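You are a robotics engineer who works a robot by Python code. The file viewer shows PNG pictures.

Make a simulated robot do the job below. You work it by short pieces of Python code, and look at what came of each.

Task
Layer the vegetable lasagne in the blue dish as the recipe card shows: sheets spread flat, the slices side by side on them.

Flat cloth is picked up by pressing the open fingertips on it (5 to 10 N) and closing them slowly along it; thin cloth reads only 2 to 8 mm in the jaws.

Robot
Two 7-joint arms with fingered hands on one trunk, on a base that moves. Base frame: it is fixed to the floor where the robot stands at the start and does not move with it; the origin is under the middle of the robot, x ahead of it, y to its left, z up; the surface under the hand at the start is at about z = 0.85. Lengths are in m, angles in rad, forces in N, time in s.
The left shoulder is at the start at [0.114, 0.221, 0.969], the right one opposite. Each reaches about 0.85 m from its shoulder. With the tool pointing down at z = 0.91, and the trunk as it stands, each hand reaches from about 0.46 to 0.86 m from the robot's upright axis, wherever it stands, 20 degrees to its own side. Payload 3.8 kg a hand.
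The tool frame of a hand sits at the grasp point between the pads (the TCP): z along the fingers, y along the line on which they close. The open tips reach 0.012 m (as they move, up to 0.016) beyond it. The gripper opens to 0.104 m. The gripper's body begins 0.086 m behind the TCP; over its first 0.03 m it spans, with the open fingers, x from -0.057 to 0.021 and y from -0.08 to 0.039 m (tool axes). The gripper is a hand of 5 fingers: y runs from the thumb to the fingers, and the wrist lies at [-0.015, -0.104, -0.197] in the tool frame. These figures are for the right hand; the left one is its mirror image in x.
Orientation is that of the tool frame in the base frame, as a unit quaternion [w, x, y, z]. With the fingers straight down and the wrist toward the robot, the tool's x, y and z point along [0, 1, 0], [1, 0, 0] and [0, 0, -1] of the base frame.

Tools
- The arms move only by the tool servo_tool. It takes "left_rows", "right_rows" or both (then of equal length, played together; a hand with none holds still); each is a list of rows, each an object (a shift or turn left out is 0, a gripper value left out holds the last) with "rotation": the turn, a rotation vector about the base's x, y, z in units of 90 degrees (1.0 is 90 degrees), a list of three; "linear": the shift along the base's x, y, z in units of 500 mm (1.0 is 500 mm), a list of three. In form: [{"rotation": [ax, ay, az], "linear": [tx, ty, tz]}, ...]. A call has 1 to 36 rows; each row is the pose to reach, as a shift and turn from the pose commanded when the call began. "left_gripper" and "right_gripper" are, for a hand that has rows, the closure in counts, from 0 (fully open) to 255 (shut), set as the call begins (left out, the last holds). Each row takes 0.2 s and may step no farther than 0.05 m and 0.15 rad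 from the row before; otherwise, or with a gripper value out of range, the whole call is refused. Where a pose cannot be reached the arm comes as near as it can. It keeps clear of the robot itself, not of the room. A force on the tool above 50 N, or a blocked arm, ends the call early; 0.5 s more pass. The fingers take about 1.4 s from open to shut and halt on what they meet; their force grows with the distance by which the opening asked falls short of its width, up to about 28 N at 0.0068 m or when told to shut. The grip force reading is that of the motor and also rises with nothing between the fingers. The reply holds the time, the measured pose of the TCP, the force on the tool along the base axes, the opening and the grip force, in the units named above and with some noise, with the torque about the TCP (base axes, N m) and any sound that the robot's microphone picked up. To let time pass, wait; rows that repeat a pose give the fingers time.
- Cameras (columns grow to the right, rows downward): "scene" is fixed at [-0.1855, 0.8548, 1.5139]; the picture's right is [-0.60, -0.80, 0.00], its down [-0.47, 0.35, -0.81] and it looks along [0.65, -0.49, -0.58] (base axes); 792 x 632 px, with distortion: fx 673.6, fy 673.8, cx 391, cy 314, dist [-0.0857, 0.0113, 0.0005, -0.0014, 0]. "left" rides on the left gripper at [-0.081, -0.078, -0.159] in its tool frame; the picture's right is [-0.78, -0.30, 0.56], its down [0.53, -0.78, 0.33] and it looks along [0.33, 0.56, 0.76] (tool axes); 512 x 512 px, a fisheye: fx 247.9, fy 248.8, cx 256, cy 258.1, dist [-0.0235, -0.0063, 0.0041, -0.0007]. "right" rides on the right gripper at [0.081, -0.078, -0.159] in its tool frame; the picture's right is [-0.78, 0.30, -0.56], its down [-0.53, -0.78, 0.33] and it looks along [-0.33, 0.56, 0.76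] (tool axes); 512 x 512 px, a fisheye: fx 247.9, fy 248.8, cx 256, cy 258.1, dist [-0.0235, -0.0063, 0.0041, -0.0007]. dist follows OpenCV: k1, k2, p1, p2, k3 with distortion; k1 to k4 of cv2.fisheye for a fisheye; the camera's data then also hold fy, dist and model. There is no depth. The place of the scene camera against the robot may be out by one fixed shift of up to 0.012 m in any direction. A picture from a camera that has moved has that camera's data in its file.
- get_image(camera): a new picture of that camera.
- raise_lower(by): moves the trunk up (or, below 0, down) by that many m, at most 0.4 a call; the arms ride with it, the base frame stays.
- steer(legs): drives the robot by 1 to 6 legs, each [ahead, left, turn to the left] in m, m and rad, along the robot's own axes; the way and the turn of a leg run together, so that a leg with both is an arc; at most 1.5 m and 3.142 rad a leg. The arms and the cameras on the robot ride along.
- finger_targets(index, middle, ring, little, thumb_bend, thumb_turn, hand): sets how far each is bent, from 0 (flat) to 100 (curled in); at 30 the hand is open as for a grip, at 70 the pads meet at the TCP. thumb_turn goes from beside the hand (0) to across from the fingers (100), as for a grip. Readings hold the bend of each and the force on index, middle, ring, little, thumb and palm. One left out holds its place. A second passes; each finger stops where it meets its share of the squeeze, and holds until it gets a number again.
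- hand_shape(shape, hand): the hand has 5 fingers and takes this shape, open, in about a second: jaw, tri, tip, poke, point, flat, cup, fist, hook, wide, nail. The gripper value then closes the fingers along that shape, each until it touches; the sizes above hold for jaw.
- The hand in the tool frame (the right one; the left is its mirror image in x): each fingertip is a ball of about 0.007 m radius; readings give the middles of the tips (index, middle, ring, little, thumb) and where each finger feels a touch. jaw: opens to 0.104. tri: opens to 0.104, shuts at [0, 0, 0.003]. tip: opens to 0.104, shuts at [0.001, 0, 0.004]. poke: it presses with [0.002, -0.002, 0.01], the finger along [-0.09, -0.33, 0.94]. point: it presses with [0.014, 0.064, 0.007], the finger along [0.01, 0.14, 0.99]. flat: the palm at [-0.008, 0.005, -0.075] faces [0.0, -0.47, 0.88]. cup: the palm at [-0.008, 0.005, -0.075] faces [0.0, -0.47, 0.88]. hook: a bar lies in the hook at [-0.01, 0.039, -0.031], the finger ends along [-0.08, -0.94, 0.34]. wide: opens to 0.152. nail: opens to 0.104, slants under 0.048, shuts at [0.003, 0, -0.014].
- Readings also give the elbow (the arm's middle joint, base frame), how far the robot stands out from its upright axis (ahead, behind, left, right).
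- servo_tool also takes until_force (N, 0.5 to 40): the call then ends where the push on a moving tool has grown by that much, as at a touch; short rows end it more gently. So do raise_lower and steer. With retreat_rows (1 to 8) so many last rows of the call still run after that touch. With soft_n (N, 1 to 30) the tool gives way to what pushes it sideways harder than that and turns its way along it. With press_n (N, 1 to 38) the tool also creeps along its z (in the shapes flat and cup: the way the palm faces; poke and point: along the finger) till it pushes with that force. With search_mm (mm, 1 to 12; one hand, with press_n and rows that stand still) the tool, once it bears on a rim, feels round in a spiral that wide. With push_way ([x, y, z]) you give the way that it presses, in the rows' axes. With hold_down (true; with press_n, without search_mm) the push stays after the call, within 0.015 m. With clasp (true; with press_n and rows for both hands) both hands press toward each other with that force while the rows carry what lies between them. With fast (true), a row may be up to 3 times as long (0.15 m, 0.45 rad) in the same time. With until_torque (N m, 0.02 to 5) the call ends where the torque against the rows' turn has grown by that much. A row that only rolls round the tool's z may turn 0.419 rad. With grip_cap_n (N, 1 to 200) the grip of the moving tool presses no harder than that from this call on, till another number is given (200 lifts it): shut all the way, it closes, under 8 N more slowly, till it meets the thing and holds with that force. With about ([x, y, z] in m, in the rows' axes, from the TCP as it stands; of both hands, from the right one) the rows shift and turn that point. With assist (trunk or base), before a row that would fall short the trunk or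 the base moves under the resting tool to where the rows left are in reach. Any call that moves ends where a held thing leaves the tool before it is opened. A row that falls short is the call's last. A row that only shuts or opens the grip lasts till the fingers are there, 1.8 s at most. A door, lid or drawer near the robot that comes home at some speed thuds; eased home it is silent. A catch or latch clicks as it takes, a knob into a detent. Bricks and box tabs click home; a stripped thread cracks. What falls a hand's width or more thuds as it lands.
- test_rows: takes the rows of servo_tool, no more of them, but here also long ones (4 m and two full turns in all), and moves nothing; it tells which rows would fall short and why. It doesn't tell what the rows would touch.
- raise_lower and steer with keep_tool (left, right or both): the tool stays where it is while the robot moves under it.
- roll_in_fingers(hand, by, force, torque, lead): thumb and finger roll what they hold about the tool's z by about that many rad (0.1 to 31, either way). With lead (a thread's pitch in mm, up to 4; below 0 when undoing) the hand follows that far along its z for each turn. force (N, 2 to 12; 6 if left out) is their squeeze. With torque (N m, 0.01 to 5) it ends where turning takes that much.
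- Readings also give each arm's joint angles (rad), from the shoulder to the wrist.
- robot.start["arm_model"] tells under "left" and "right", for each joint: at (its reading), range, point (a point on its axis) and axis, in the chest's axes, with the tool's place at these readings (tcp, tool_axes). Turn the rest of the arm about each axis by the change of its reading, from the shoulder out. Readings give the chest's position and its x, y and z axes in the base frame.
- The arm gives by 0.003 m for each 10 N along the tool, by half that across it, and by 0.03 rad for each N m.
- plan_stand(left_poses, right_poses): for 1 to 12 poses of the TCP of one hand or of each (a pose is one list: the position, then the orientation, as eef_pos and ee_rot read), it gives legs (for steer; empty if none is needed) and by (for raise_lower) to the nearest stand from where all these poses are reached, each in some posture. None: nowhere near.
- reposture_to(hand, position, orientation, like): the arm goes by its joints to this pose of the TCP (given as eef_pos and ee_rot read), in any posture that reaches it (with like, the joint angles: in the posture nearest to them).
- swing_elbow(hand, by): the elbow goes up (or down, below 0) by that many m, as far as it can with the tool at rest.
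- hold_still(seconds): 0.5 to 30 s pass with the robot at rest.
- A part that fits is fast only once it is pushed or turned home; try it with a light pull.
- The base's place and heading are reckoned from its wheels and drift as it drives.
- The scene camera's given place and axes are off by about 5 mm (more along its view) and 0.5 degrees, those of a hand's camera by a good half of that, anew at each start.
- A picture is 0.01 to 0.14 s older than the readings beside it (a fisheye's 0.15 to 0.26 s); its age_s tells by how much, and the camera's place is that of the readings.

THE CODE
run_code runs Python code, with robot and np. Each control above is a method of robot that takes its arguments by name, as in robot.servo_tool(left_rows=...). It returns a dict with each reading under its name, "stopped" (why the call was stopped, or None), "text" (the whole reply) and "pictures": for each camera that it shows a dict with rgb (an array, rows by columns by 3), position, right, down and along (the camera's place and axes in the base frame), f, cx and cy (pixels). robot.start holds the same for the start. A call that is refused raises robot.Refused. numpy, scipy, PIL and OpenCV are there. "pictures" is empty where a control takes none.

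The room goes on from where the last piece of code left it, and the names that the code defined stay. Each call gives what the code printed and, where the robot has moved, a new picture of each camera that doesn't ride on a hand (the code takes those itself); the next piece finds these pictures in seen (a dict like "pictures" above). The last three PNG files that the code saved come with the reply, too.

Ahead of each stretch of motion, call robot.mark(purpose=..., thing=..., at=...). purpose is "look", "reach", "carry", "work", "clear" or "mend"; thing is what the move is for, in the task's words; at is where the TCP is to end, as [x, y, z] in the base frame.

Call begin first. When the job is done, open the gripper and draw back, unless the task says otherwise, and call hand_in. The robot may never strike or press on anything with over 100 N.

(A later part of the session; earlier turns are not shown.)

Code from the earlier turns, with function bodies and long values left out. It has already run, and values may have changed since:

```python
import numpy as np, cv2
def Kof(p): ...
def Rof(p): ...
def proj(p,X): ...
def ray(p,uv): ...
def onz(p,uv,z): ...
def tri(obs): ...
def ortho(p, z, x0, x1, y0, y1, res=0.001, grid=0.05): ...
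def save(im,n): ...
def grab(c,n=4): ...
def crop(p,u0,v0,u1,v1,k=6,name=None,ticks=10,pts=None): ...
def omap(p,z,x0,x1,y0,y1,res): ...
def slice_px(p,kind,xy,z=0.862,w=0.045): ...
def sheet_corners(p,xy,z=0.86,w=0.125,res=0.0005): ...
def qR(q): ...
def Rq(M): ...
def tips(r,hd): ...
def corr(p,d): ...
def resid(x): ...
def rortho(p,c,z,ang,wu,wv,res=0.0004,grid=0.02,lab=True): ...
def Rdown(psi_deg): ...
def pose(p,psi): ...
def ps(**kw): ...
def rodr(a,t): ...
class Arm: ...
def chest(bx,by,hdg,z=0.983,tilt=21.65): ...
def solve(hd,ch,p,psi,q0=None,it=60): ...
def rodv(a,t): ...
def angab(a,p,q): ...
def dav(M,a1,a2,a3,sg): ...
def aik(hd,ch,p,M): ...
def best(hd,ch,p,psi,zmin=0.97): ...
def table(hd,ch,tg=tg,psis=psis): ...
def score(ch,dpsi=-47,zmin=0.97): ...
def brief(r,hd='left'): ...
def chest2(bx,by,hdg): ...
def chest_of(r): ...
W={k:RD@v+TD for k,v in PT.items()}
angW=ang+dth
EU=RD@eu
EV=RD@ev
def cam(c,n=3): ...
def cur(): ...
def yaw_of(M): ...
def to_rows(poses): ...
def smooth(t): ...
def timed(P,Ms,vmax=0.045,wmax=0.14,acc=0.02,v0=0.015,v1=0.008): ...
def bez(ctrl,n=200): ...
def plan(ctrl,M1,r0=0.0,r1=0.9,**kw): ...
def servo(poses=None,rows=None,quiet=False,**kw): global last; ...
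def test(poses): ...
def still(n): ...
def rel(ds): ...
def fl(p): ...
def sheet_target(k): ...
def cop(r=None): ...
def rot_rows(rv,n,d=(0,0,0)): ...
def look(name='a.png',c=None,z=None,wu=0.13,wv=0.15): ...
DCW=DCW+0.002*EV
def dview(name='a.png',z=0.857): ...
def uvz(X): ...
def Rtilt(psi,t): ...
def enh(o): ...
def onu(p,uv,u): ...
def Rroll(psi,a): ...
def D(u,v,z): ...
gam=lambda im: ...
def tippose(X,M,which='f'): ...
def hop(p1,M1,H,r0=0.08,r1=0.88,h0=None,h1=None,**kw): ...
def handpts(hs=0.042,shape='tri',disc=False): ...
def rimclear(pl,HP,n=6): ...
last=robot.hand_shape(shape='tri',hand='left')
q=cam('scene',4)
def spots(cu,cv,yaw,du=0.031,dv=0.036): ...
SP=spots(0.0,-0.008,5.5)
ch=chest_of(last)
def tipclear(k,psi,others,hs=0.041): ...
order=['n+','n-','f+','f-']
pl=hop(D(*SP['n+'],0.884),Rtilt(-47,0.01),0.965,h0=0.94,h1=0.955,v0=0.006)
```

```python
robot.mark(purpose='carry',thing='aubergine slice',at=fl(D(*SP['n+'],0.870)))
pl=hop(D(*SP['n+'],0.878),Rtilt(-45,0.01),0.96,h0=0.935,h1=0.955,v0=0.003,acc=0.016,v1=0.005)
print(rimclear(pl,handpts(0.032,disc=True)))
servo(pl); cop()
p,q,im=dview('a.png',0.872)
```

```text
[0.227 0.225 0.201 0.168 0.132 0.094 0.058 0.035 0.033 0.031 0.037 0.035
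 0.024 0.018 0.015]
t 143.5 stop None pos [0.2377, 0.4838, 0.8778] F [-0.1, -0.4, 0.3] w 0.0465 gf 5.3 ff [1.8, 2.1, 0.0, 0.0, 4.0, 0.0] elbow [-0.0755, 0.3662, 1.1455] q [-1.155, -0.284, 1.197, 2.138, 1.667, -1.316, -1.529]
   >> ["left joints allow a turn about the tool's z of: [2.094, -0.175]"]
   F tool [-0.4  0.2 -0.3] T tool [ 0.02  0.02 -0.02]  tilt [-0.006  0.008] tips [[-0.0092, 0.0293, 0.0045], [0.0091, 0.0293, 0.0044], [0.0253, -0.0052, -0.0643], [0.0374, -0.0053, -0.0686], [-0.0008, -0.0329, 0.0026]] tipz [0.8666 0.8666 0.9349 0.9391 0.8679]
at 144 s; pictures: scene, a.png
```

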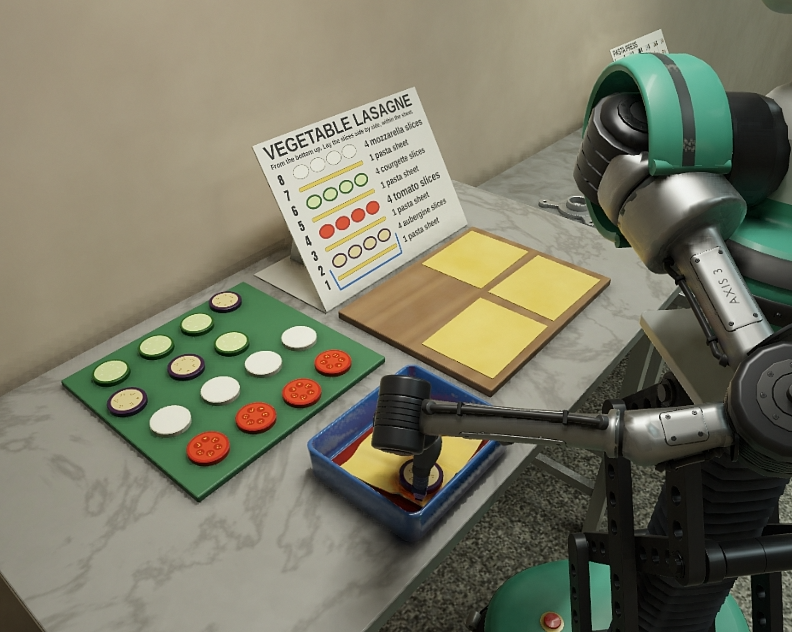

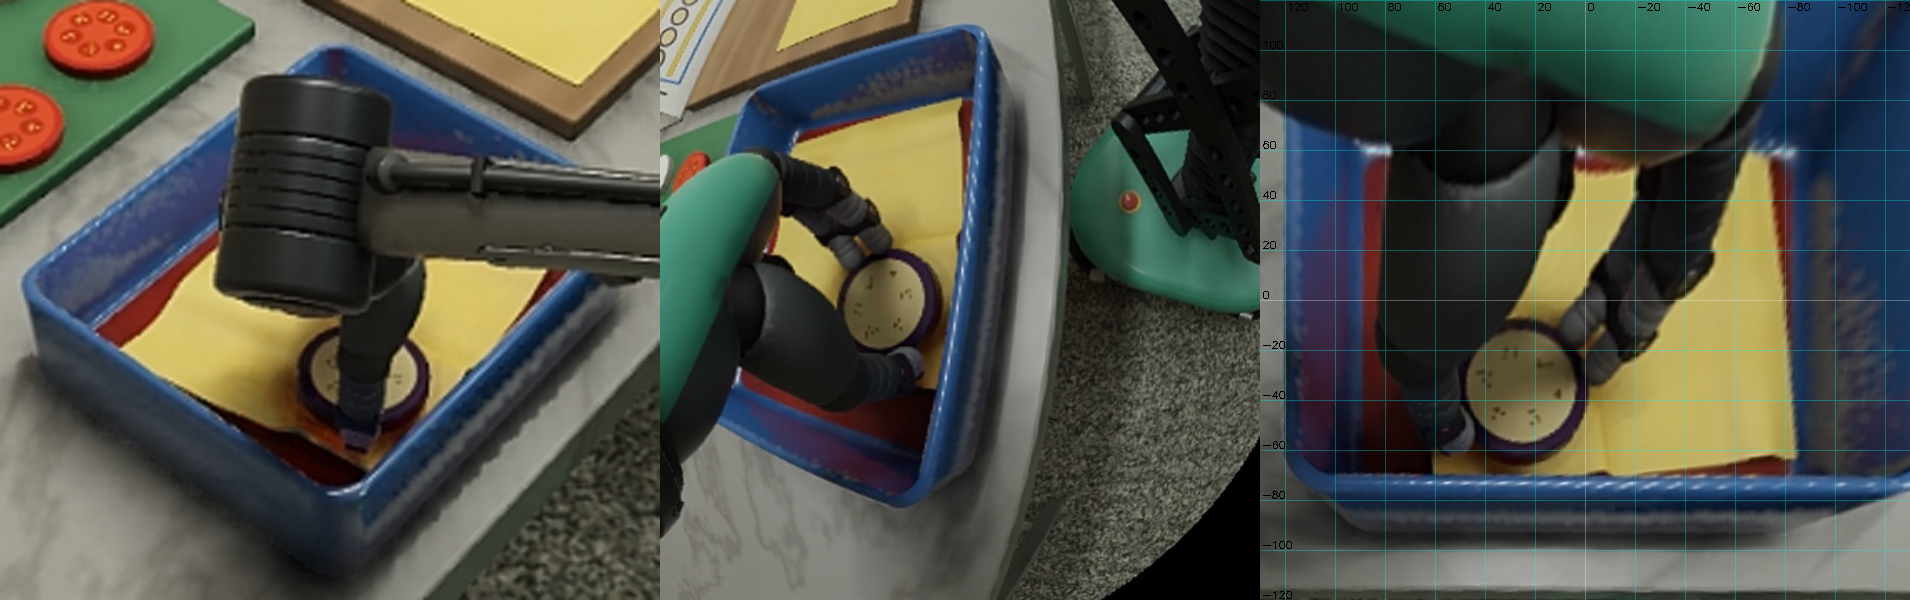

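```python
servo(rows=rel([(0,0,-0.003*i) for i in range(1,5)]),until_force=1.5); cop()
robot.mark(purpose='clear',thing='aubergine slice',at=fl(D(*SP['n+'],0.872)))
servo(rows=rel([(0,0,0.001),(0,0,0.0015)]),left_gripper=92); cop()
p,q,im=dview('a.png',0.865)
```

```text
t 145.2 stop stopped in row 4 (left hand): the force on the tool changed by as much as was asked; the commanded pose now lies on the row's line, as far along as the tool got pos [0.2388, 0.4828, 0.8695] F [0.2, 1.3, 1.5] w 0.0465 gf 5.6 ff [2.4, 3.2, 0.0, 0.0, 4.9, 0.0] elbow [-0.0729, 0.3671, 1.1438] q [-1.143, -0.283, 1.183, 2.124, 1.653, -1.307, -1.538]
   >> ["left joints allow a turn about the tool's z of: [2.269, -0.175]", "stopped in row 4 (left hand): the force on the tool changed by as much as was asked; the commanded pose now lies on the row's line, as far along as the tool got"]
   F tool [ 1.1 -0.8 -1.5] T tool [ 0.04 -0.01 -0.  ] cop y -0.023 x -0.004 tilt [-0.006  0.008] tips [[-0.0094, 0.0287, 0.004], [0.0092, 0.0297, 0.0024], [0.0253, -0.0052, -0.0643], [0.0374, -0.0053, -0.0686], [-0.0008, -0.0329, 0.0026]] tipz [0.8588 0.8603 0.9266 0.9308 0.8596]
t 146.1 stop None pos [0.2386, 0.4827, 0.8712] F [-0.2, 0.3, -0.5] w 0.0651 gf 0.1 ff [0.0, 0.0, 0.0, 0.0, 0.1, 0.0] elbow [-0.0737, 0.3626, 1.1441] q [-1.147, -0.283, 1.187, 2.128, 1.656, -1.309, -1.536]
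   >> ["left joints allow a turn about the tool's z of: [2.269, -0.175]"]
   F tool [ 0.1 -0.4  0.5] T tool [-0.02 -0.01  0.02]  tilt [-0.006  0.008] tips [[-0.0087, 0.0395, 0.0036], [0.0095, 0.0399, 0.0045], [0.0249, -0.0072, -0.0564], [0.0359, -0.0082, -0.0619], [-0.0002, -0.0408, 0.0028]] tipz [0.861  0.86   0.9204 0.9258 0.8611]
at 146 s; pictures: scene, a.png
```

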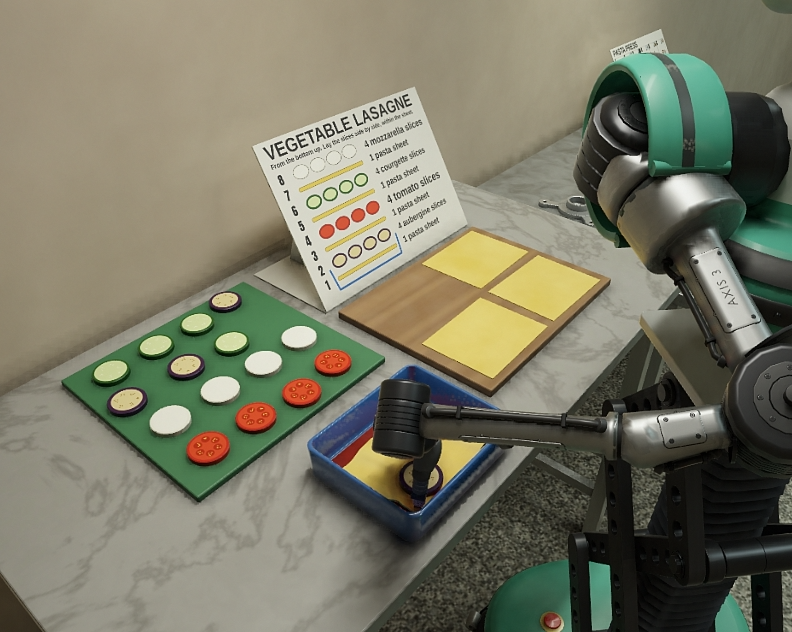

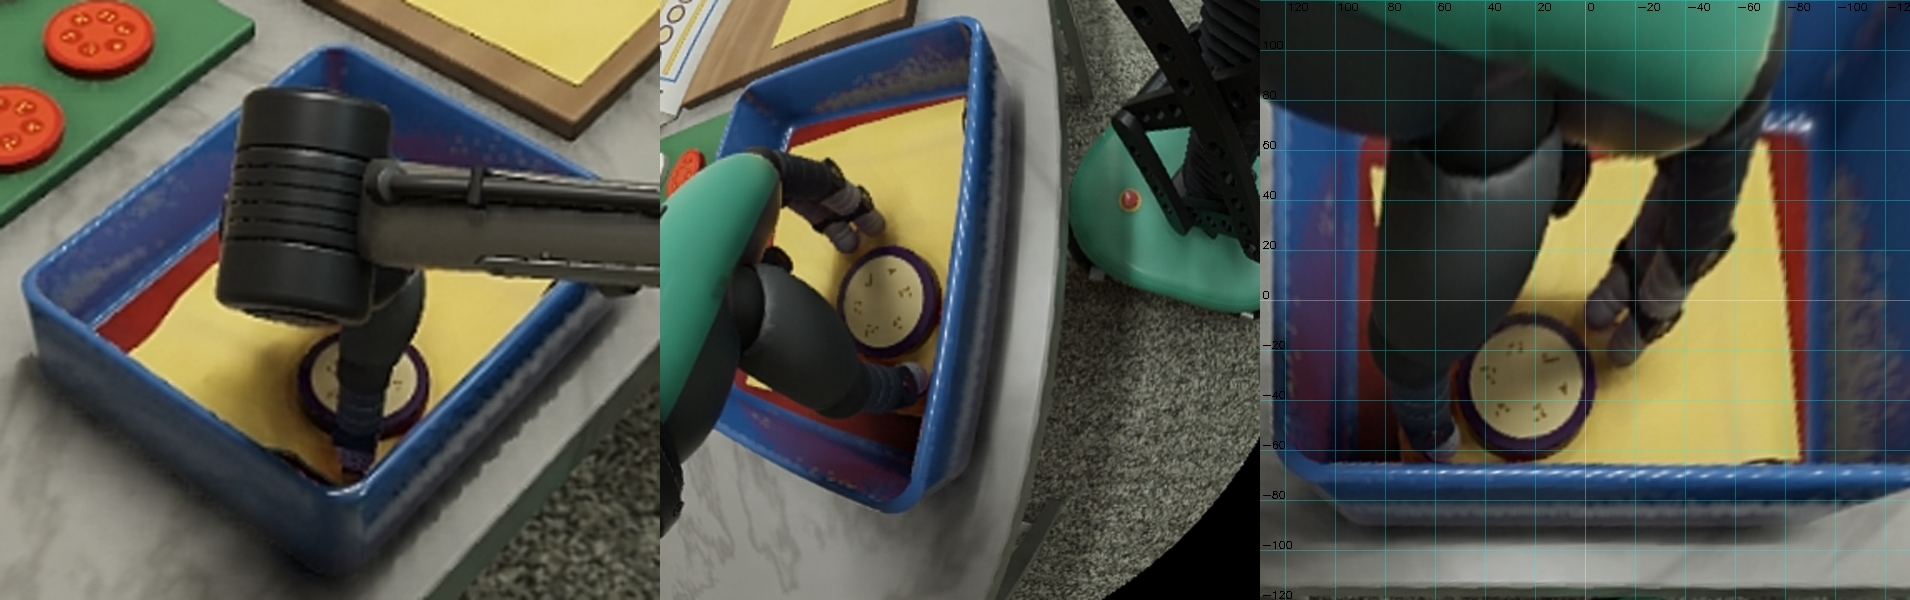

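```python
ZP=0.8747
def chk(pl,HP,lim=0.003):
    c=rimclear(pl,HP); t=robot.test_rows(left_rows=to_rows(pl))['text'].split('\n')[0]
    print('  rows',len(pl),'rim',c.min(),t)
    assert 'every row is in reach' in t and c.min()>lim,(c,t)
NAME={'A':'aubergine slice','T':'tomato slice','C':'courgette slice','M':'mozzarella slice'}
def reach(k,psi,H=0.96,h0=None,g=80,**kw):
    c=np.r_[W[k][:2]+np.array([0.0005,-0.0005]),ZP]
    pl=hop(c,Rtilt(psi,0.01),H,h0=h0 or H-0.005,h1=0.94,v0=0.006,v1=0.003,acc=0.018,r0=0.12,r1=0.85,**kw)
    chk(pl,handpts(0.043))
    robot.mark(purpose='reach',thing=NAME[k[0]],at=fl(c))
    servo(pl,left_gripper=g); return c
def grip():
    z=last['left_eef_pos'][2]; dz=ZP-z
    if last['left_wrist_force'][2]>1.8: dz=max(dz,0.0008)
    servo(rows=rel([(0,0,dz)]*4),left_gripper=255,grip_cap_n=5); cop()
c=reach('A2',-32)
p=look('a.png',c,0.8705,0.1,0.12); print(slice_px(p,'A',c[:2],z=0.8705)[1]-np.array(last['left_eef_pos']))
q=cam('scene',4); save(np.hstack([crop(q,300,350,520,550,3,ticks=0),rortho(q,DCW,0.864,angW,0.12,0.13)[:600]]),'b.png')
```

```text
rows 14 rim 0.011 every row is in reach
t 149.4 stop None pos [0.6187, 0.633, 0.8762] F [0.3, 0.0, -0.8] w 0.0703 gf 0.0 ff [0.0, 0.0, 0.1, 0.1, 0.0, 0.1] elbow [0.2737, 0.5118, 1.1175] q [-0.377, 0.941, 0.963, 0.841, 1.48, -1.236, -1.26]
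   >> ["left joints allow a turn about the tool's z of: [0.175, -2.967]"]
[-0.00076013 -0.00147486 -0.0057    ]
at 149 s; pictures: scene, a.png, b.png
```

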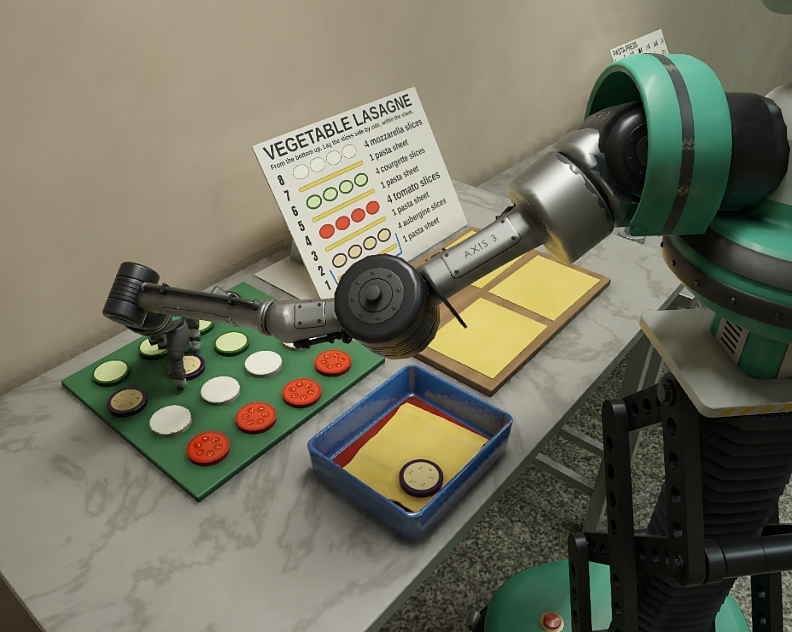

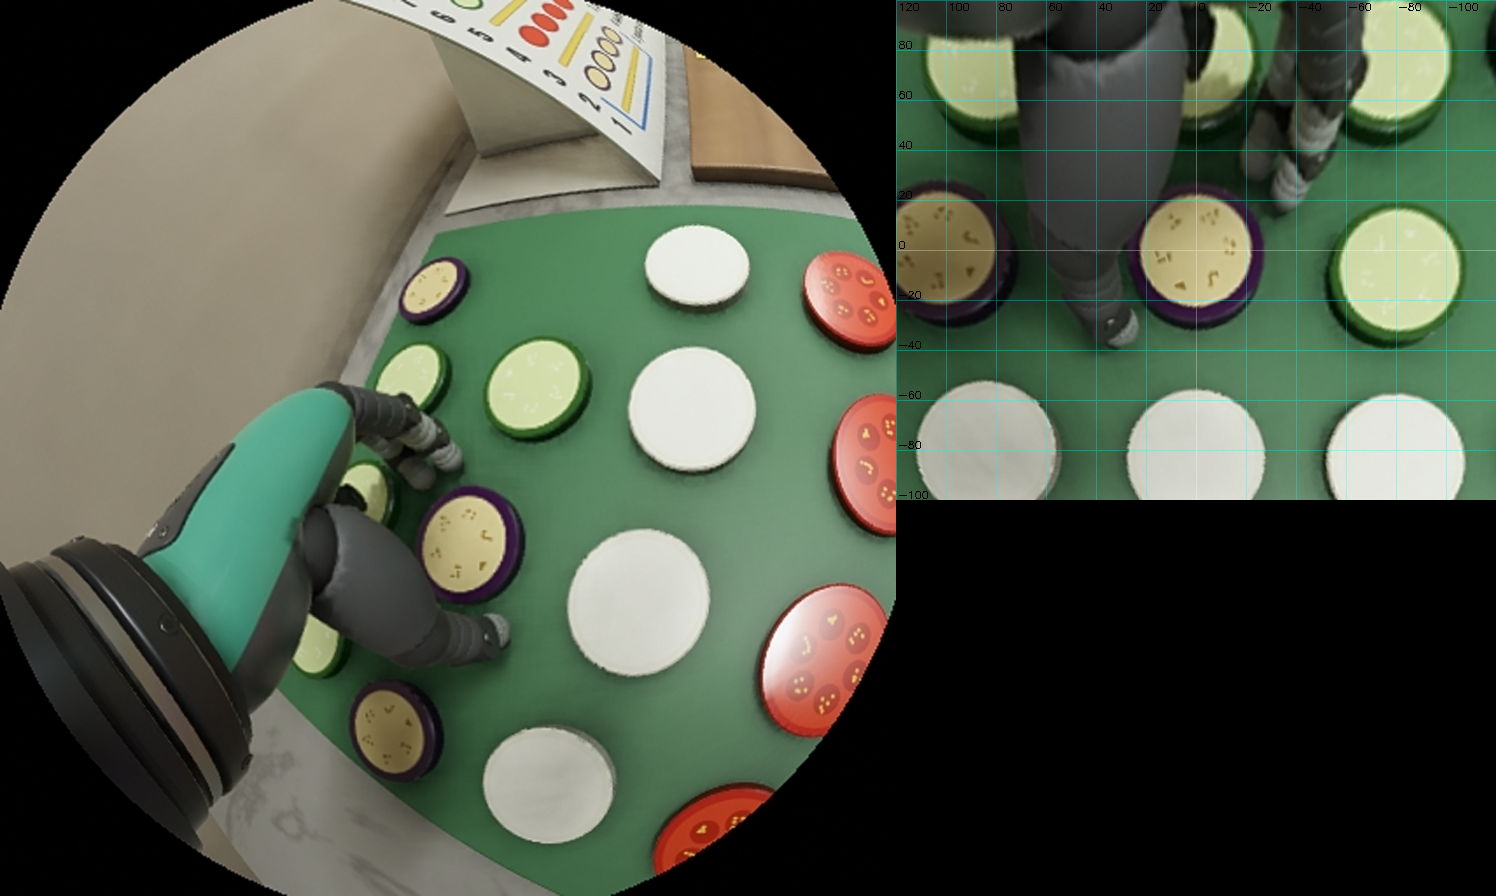

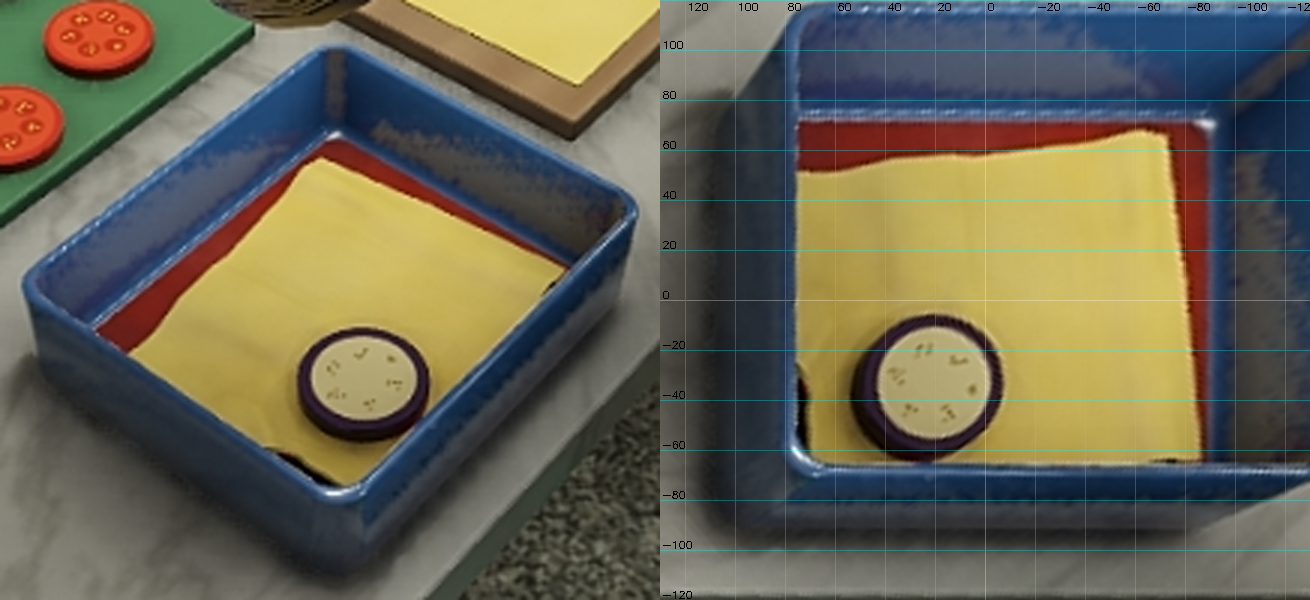

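```python
SP={'n+':np.array([-0.033,0.023]),'n-':np.array([-0.030,-0.047]),'f+':np.array([0.0255,0.041]),'f-':np.array([0.031,-0.036])}
def carry(k,s,z,psi,H=0.955,h1=None,t=0.01):
    assert 0.04<last['left_grip_width']<0.056 and last['left_grasp_force']>2.5
    M=Rtilt(psi,t); c=D(*s,z)+0.002*M[:,1]
    pl=hop(c,M,H,h0=0.935,h1=h1 or H-0.005,v0=0.004,acc=0.018,v1=0.003,r0=0.05,r1=0.85)
    chk(pl,handpts(0.032,disc=True))
    robot.mark(purpose='carry',thing=NAME[k[0]],at=fl(c))
    servo(pl); cop()
def release(k,g=96):
    robot.mark(purpose='clear',thing=NAME[k[0]],at=fl(cur()[0]+[0,0,0.002]))
    servo(rows=rel([(0,0,0),(0,0,0.001)]),left_gripper=g)
grip()
carry('A2',SP['n-'],0.8715,-45)
p,q,im=dview('a.png',0.866)
```

```text
t 150.7 stop None pos [0.6187, 0.6318, 0.8742] F [-0.2, 0.3, 1.1] w 0.0486 gf 5.1 ff [1.1, 1.7, 0.0, 0.0, 3.9, 0.0] elbow [0.2754, 0.5088, 1.1184] q [-0.372, 0.942, 0.958, 0.834, 1.48, -1.234, -1.265]
   >> ["left joints allow a turn about the tool's z of: [0.175, -2.967]"]
   F tool [ 0.2 -0.3 -1.1] T tool [ 0.02 -0.02  0.01] cop y -0.018 x -0.022 tilt [0.007 0.013] tips [[-0.0073, 0.0306, 0.0042], [0.0094, 0.0311, 0.0045], [0.0242, -0.0065, -0.0576], [0.0372, -0.0087, -0.063], [0.0001, -0.0324, 0.0024]] tipz [0.8633 0.8632 0.9249 0.9303 0.8644]
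  rows 15 rim -0.004 left hand would fall short: row 13, 14, 15 (row 13: the arm would meet the robot's body; short by 0.017 m and 0.0 rad; another posture of the arm reaches the last pose; with assist the robot looks for a place from which the rows are in reach)
Traceback (most recent call last):
  File "code90", line 13, in <module>
    carry('A2',SP['n-'],0.8715,-45)
    ~~~~~^^^^^^^^^^^^^^^^^^^^^^^^^^
  File "code90", line 6, in carry
    chk(pl,handpts(0.032,disc=True))
    ~~~^^^^^^^^^^^^^^^^^^^^^^^^^^^^^
  File "code89", line 5, in chk
    assert 'every row is in reach' in t and c.min()>lim,(c,t)
           ^^^^^^^^^^^^^^^^^^^^^^^^^^^^^^^^^^^^^^^^^^^^
AssertionError: (array([ 0.23 ,  0.226,  0.197,  0.165,  0.13 ,  0.093,  0.057,  0.031,
        0.028,  0.026,  0.03 ,  0.019,  0.004, -0.003, -0.004]), "left hand would fall short: row 13, 14, 15 (row 13: the arm would meet the robot's body; short by 0.017 m and 0.0 rad; another posture of the arm reaches the last pose; with assist the robot looks for a place from which the rows are in reach)")
at 151 s; pictures: scene
```

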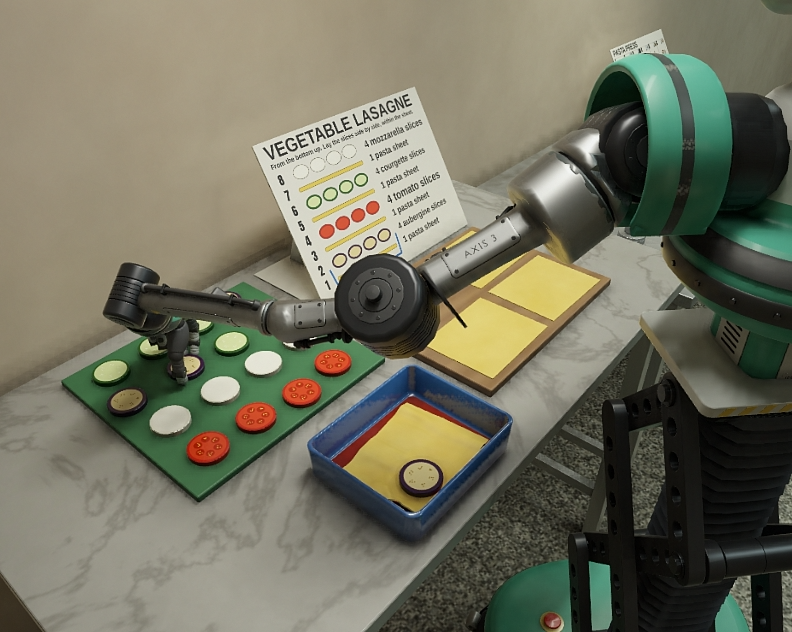

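```python
def cplan(s,z,psi,H=0.955,h1=None,t=0.01,roll=0):
    M=Rtilt(psi,t); M=rodr(M[:,1],roll)@M; c=D(*s,z)+0.002*M[:,1]
    return hop(c,M,H,h0=0.935,h1=h1 or H-0.005,v0=0.004,acc=0.018,v1=0.003,r0=0.05,r1=0.85),c
def tipc(s,psi,others,hs=0.04):
    M=Rdown(psi); T=np.array([[-0.009,hs+0.002,0],[0.009,hs+0.002,0],[0,-hs+0.001,0]])@M.T+D(*s,0)
    return min([np.linalg.norm(T-D(*o,0),axis=1).min()-0.0345 for o in others]+[9])
for s in [(-0.029,-0.043)]:
  for psi in (-45,-50,-55,-100,-107,-114,-120):
    for t in (0.01,0.1):
        pl,c=cplan(s,0.8715,psi,t=t,H=0.95,h1=0.94)
        print(s,psi,t,rimclear(pl,handpts(0.032,disc=True)).min(),round(tipc(s,psi,[SP['n+']]),4),len(pl),robot.test_rows(left_rows=to_rows(pl))['text'].split('\n')[0][:150])
```

```text
(-0.029, -0.043) -45 0.01 -0.0 0.0025 15 left hand would fall short: row 13 (row 13: the arm would meet the robot's body; short by 0.007 m and 0.0 rad; another posture of the arm reaches the 
(-0.029, -0.043) -45 0.1 0.002 0.0025 15 left hand would fall short: row 13, 14, 15 (row 13: the arm would meet the robot's body; short by 0.014 m and 0.0 rad; another posture of the arm reac
(-0.029, -0.043) -50 0.01 -0.002 -0.0003 15 every row is in reach
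(-0.029, -0.043) -50 0.1 0.001 -0.0003 15 every row is in reach
(-0.029, -0.043) -55 0.01 -0.003 -0.0027 15 every row is in reach
(-0.029, -0.043) -55 0.1 -0.0 -0.0027 15 every row is in reach
(-0.029, -0.043) -100 0.01 -0.003 0.0011 15 every row is in reach
(-0.029, -0.043) -100 0.1 -0.0 0.0011 15 every row is in reach
(-0.029, -0.043) -107 0.01 -0.001 0.0052 16 every row is in reach
(-0.029, -0.043) -107 0.1 0.001 0.0052 16 every row is in reach
(-0.029, -0.043) -114 0.01 0.002 0.0097 16 every row is in reach
(-0.029, -0.043) -114 0.1 0.004 0.0097 17 every row is in reach
(-0.029, -0.043) -120 0.01 0.003 0.0137 17 every row is in reach
(-0.029, -0.043) -120 0.1 0.005 0.0137 17 every row is in reach
at 151 s; pictures: scene
```

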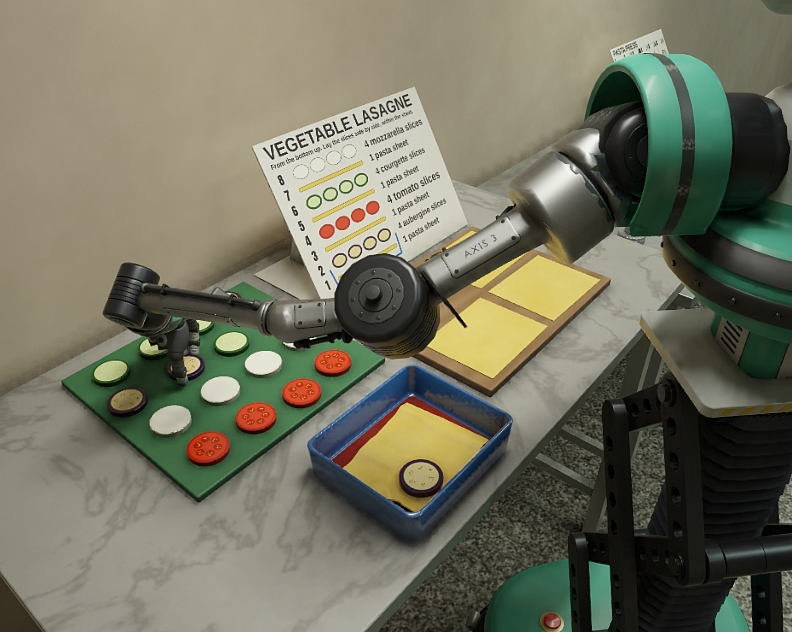

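```python
def carry(k,s,z,psi,H=0.955,h1=None,t=0.01,lim=0.001,roll=0):
    assert 0.04<last['left_grip_width']<0.056 and last['left_grasp_force']>2.5
    pl,c=cplan(s,z,psi,H=H,h1=h1,t=t,roll=roll)
    chk(pl,handpts(0.032,disc=True),lim)
    robot.mark(purpose='carry',thing=NAME[k[0]],at=fl(c))
    servo(pl); cop()
SP['n-']=np.array([-0.029,-0.042])
carry('A2',SP['n-'],0.8725,-119,H=0.952,h1=0.945,t=0.04)
p,q,im=dview('a.png',0.866)
```

```text
rows 17 rim 0.004 every row is in reach
t 154.5 stop None pos [0.257, 0.4175, 0.8726] F [-0.1, 0.8, 0.2] w 0.0478 gf 5.2 ff [2.0, 2.1, 0.0, 0.0, 4.1, 0.0] elbow [0.0033, 0.4525, 1.115] q [-1.044, 0.133, 0.981, 2.176, 1.459, -1.85, -2.105]
   >> ["left joints allow a turn about the tool's z of: [1.396, -1.047]"]
   F tool [-0.5 -0.6 -0.2] T tool [0. 0. 0.]  tilt [-0.003  0.036] tips [[-0.0089, 0.0295, 0.0038], [0.0094, 0.0311, 0.0045], [0.0249, -0.0054, -0.0632], [0.037, -0.0064, -0.0692], [-0.0003, -0.0313, 0.0028]] tipz [0.8629 0.8622 0.9285 0.9344 0.8617]
at 155 s; pictures: scene, a.png
```

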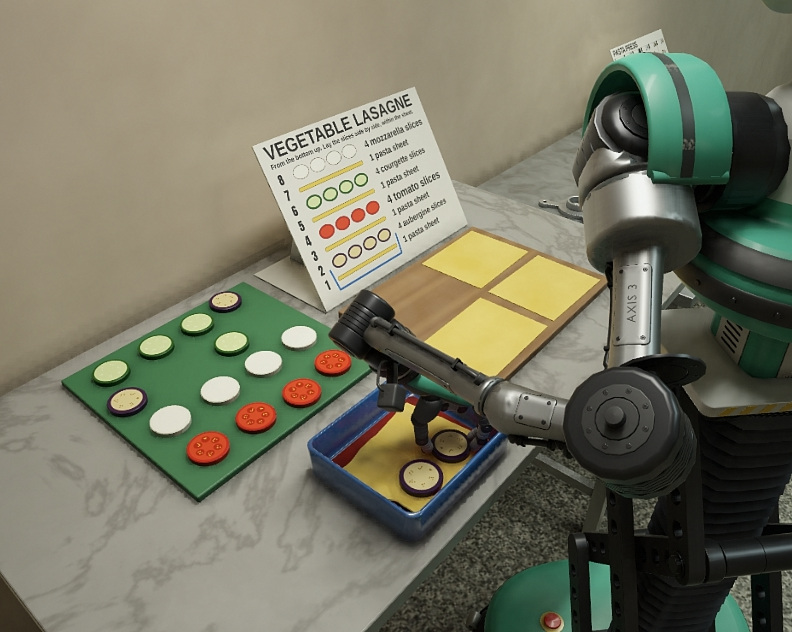

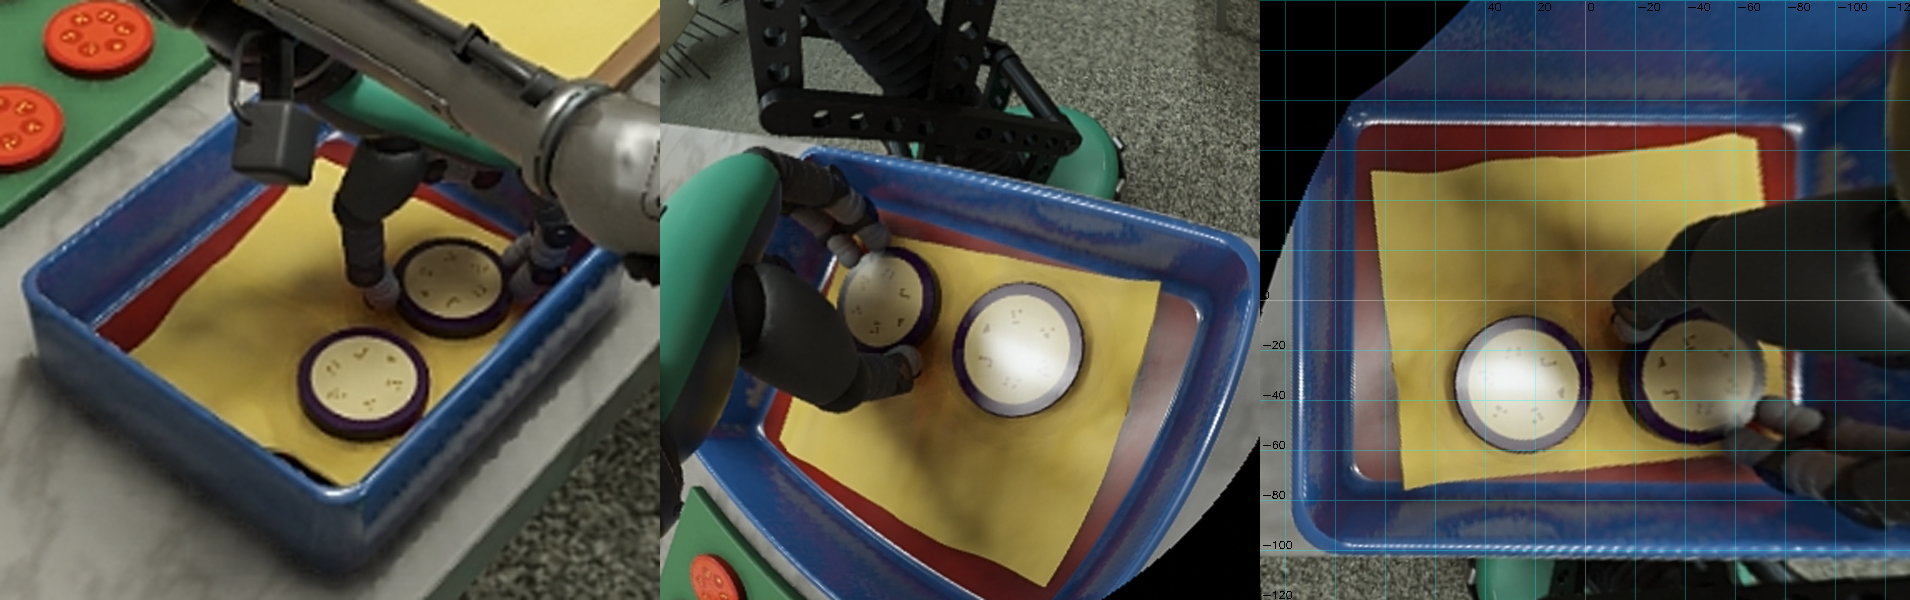

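```python
def release(k,g=100,dz=0.0):
    robot.mark(purpose='clear',thing=NAME[k[0]],at=fl(cur()[0]+[0,0,dz]))
    servo(rows=rel([(0,0,dz),(0,0,dz)]),left_gripper=g); cop()
release('A2',dz=-0.001)
p,q,im=dview('a.png',0.865)
b=crop(q,0,240,330,420,5,name='b.png')
for uv in [(0,392),(120,333),(248,283),(62,383)]: X=onz(q,uv,0.852)[0]; print(uv,X@EU,X@EV)
print([(k,round(W[k]@EU,3),round(W[k]@EV,3)) for k in ['A4','C2','C3','C4']])
```

```text
t 155.4 stop None pos [0.2571, 0.4174, 0.8725] F [-0.6, -0.3, -0.6] w 0.0561 gf 0.0 ff [0.0, 0.0, 0.1, 0.0, 0.0, 0.1] elbow [0.0033, 0.4525, 1.115] q [-1.044, 0.133, 0.981, 2.175, 1.457, -1.85, -2.105]
   >> ["left joints allow a turn about the tool's z of: [1.396, -1.047]"]
   F tool [-0.4  0.5  0.6] T tool [ 0.03  0.01 -0.01]  tilt [-0.003  0.036] tips [[-0.009, 0.0348, 0.0041], [0.0089, 0.0366, 0.0034], [0.025, -0.005, -0.0632], [0.037, -0.0064, -0.0692], [0.0004, -0.0366, 0.0028]] tipz [0.8627 0.8634 0.9284 0.9343 0.8614]
(0, 392) 0.9262976248209948 0.6923468041767586
(120, 333) 0.9159199915606033 0.49045777864999884
(248, 283) 0.8696103726506482 0.252712263489091
(62, 383) 0.872267873440275 0.6185528130113102
[('A4', np.float64(0.836), np.float64(0.33)), ('C2', np.float64(0.82), np.float64(0.402)), ('C3', np.float64(0.82), np.float64(0.481)), ('C4', np.float64(0.819), np.float64(0.562))]
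at 155 s; pictures: scene, a.png, b.png
```

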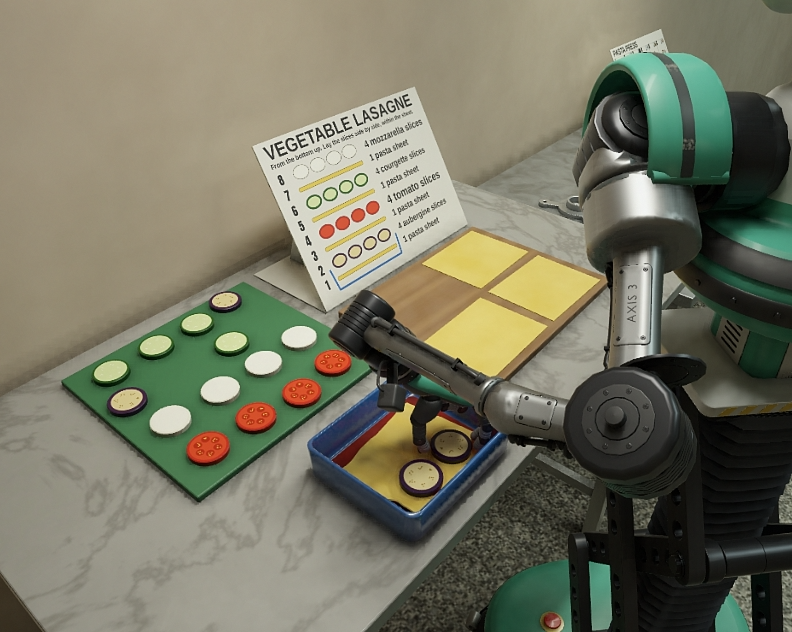

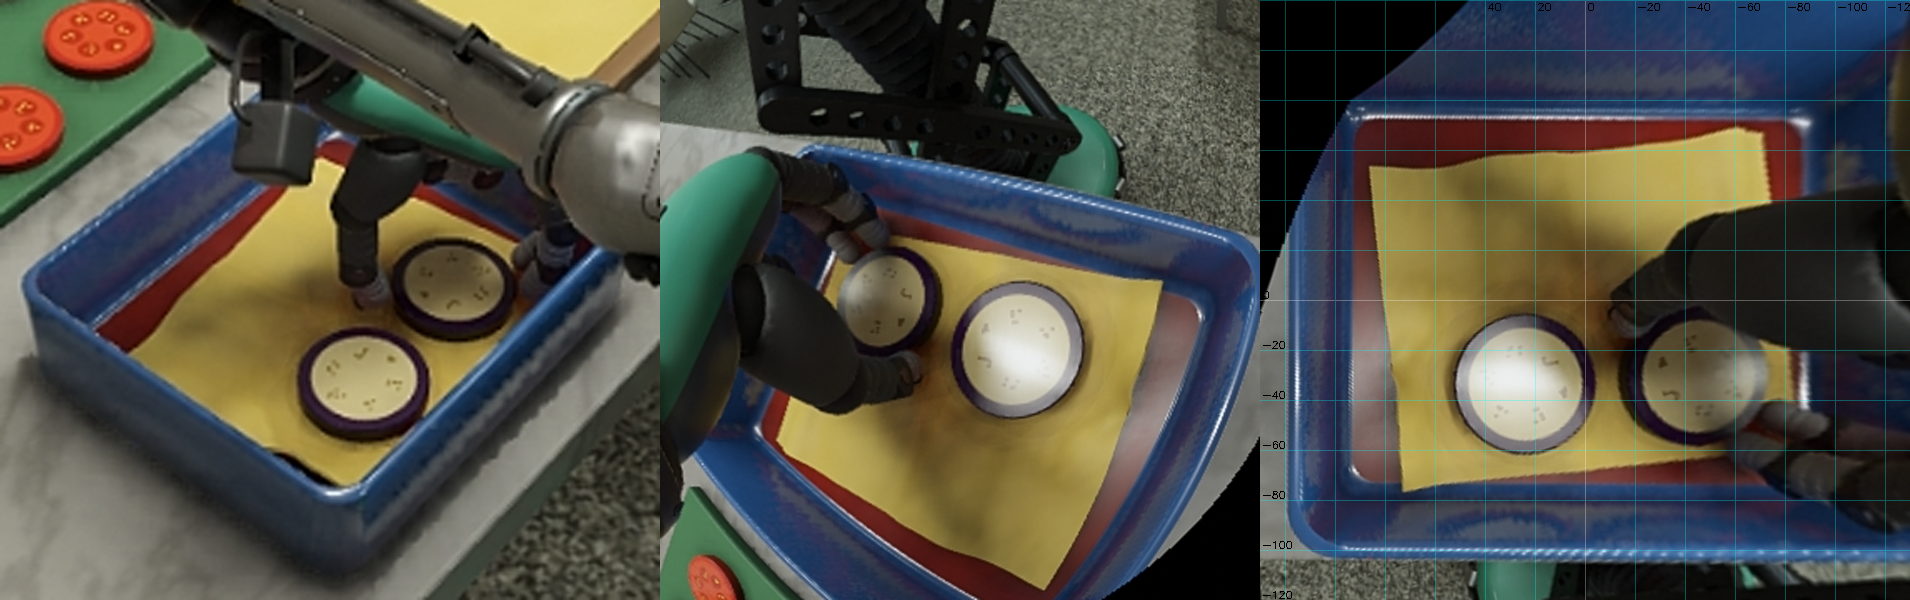

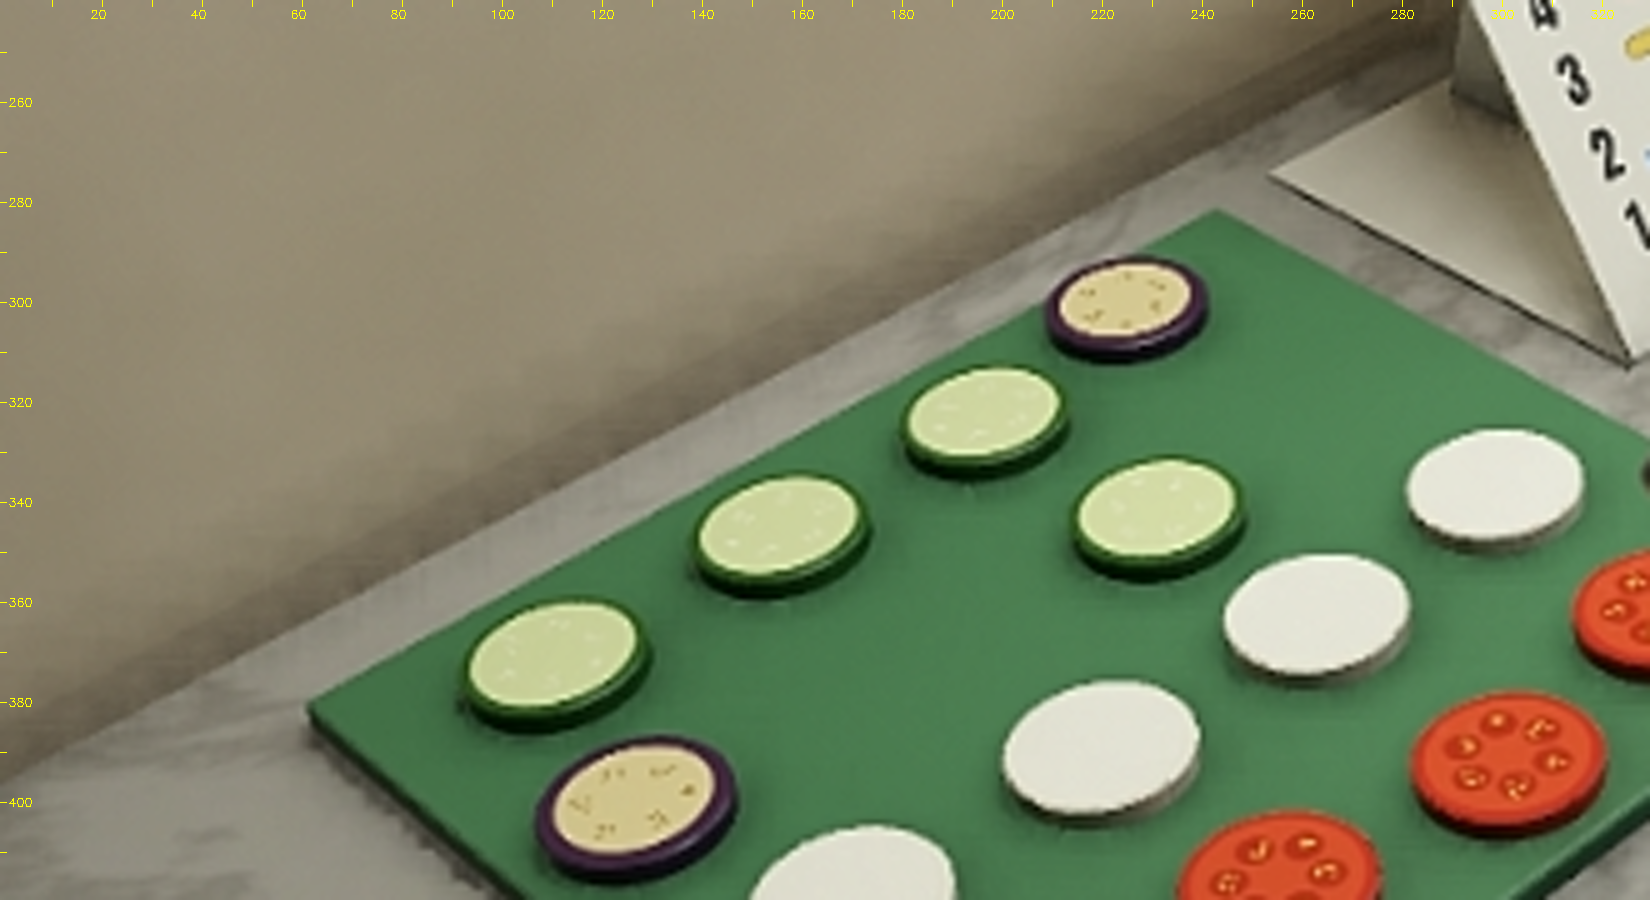

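```python
for uv in [(0,396),(60,369.5),(120,340),(170,314),(220,288),(270,262)]: X=onz(q,uv,0.851)[0]; print(uv,round(X@EU,4),round(X@EV,4))
print([round(best('left',chest_of(last),np.r_[W['A4'][:2],0.875],ps)[0],2) for ps in (-25,-15,-5)])
```

```text
(0, 396) 0.9187 0.6961
(60, 369.5) 0.9062 0.6042
(120, 340) 0.9002 0.5004
(170, 314) 0.8986 0.403
(220, 288) 0.8973 0.2956
(270, 262) 0.8961 0.176
[np.float64(0.8), np.float64(0.94), np.float64(1.04)]
at 155 s; pictures: none, as the robot has not moved
```

```python
def reach(k,psi,H=0.96,h0=None,g=80,lim=0.003,hs=0.043,r0=0.12,r1=0.85,**kw):
    c=np.r_[W[k][:2]+np.array([0.0005,-0.0005]),ZP]
    pl=hop(c-np.array([0,0,0.0003]),Rtilt(psi,0.01),H,h0=h0 or H-0.005,h1=0.94,v0=0.006,v1=0.003,acc=0.018,r0=r0,r1=r1,**kw)
    chk(pl,handpts(hs),lim)
    robot.mark(purpose='reach',thing=NAME[k[0]],at=fl(c))
    servo(pl,left_gripper=g); return c
c=np.r_[W['A3'][:2],ZP]
pl=hop(c,Rtilt(12,0.01),0.955,h0=0.95,h1=0.94,v0=0.006,v1=0.003,acc=0.018,r0=0.08,r1=0.85)
print(rimclear(pl,handpts(0.04))); test(pl)
```

```text
[0.004 0.006 0.023 0.04  0.032 0.029 0.029 0.03  0.035 0.042 0.05  0.059
 0.069 0.081 0.094 0.109 0.127 0.146 0.169 0.197 0.221 0.23  0.229]
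23 every row is in reach
left fingertips at the last pose, as now bent (base frame): [[0.633, 0.731, 0.87], [0.63, 0.747, 0.87], [0.584, 0.755, 0.937], [0.582, 0.767, 0.943], [0.559, 0.725, 0.87]]
at 155 s; pictures: scene
```

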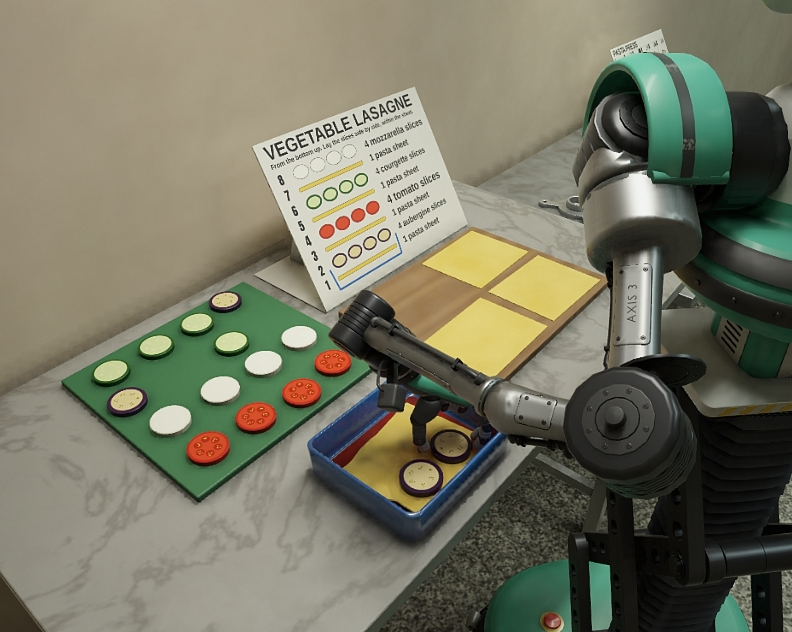

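```python
LEFT=[k for k in W if len(k)==2 and k[0] in 'ATCM' and k[1] in '1234' and k not in ('A1','A2')]
def pickclear(k,psi,hs=0.041):
    M=Rdown(psi); T=np.array([[-0.009,hs,0],[0.009,hs,0],[0,-hs-0.001,0]])@M.T+W[k]
    return round(min([np.linalg.norm((T-W[o])[:,:2],axis=1).min()-0.0345 for o in LEFT if o!=k]+[9]),4)
print(LEFT,[(ps,pickclear('A3',ps)) for ps in (5,12,20,28,35)],[(ps,pickclear('A4',ps)) for ps in (-30,-20,-10,0)])
c=reach('A3',26,H=0.957,h0=0.953,g=90,hs=0.04,r0=0.07,wmax=0.145)
p=look('a.png',c,0.8705,0.1,0.12); print(slice_px(p,'A',c[:2],z=0.8705)[1]-np.array(last['left_eef_pos']))
PW1=cam('left',16); QW=cam('scene',16); q=QW
save(np.hstack([crop(q,300,350,520,550,3,ticks=0),rortho(q,DCW,0.865,angW,0.12,0.13)[:600]]),'b.png')
```

```text
['A3', 'A4', 'C1', 'C2', 'C3', 'C4', 'M1', 'M2', 'M3', 'M4', 'T1', 'T2', 'T3', 'T4'] [(5, np.float64(0.002)), (12, np.float64(0.0016)), (20, np.float64(0.0027)), (28, np.float64(0.0054)), (35, np.float64(0.0081))] [(-30, np.float64(0.0109)), (-20, np.float64(0.0178)), (-10, np.float64(0.0251)), (0, np.float64(0.0324))]
  rows 24 rim 0.004 every row is in reach
t 160.6 stop None pos [0.5981, 0.7318, 0.8731] F [-0.8, -0.4, 1.5] w 0.0666 gf 0.1 ff [0.0, 0.1, 0.0, 0.0, 1.8, 0.0] elbow [0.2289, 0.5054, 1.0929] q [-0.457, 0.78, 1.122, 1.054, 0.857, -0.915, -0.148]
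   >> ["left joints allow a turn about the tool's z of: [0.524, -1.571]"]
[-0.000507   -0.00073903 -0.0026    ]
at 161 s; pictures: scene, a.png, b.png
```

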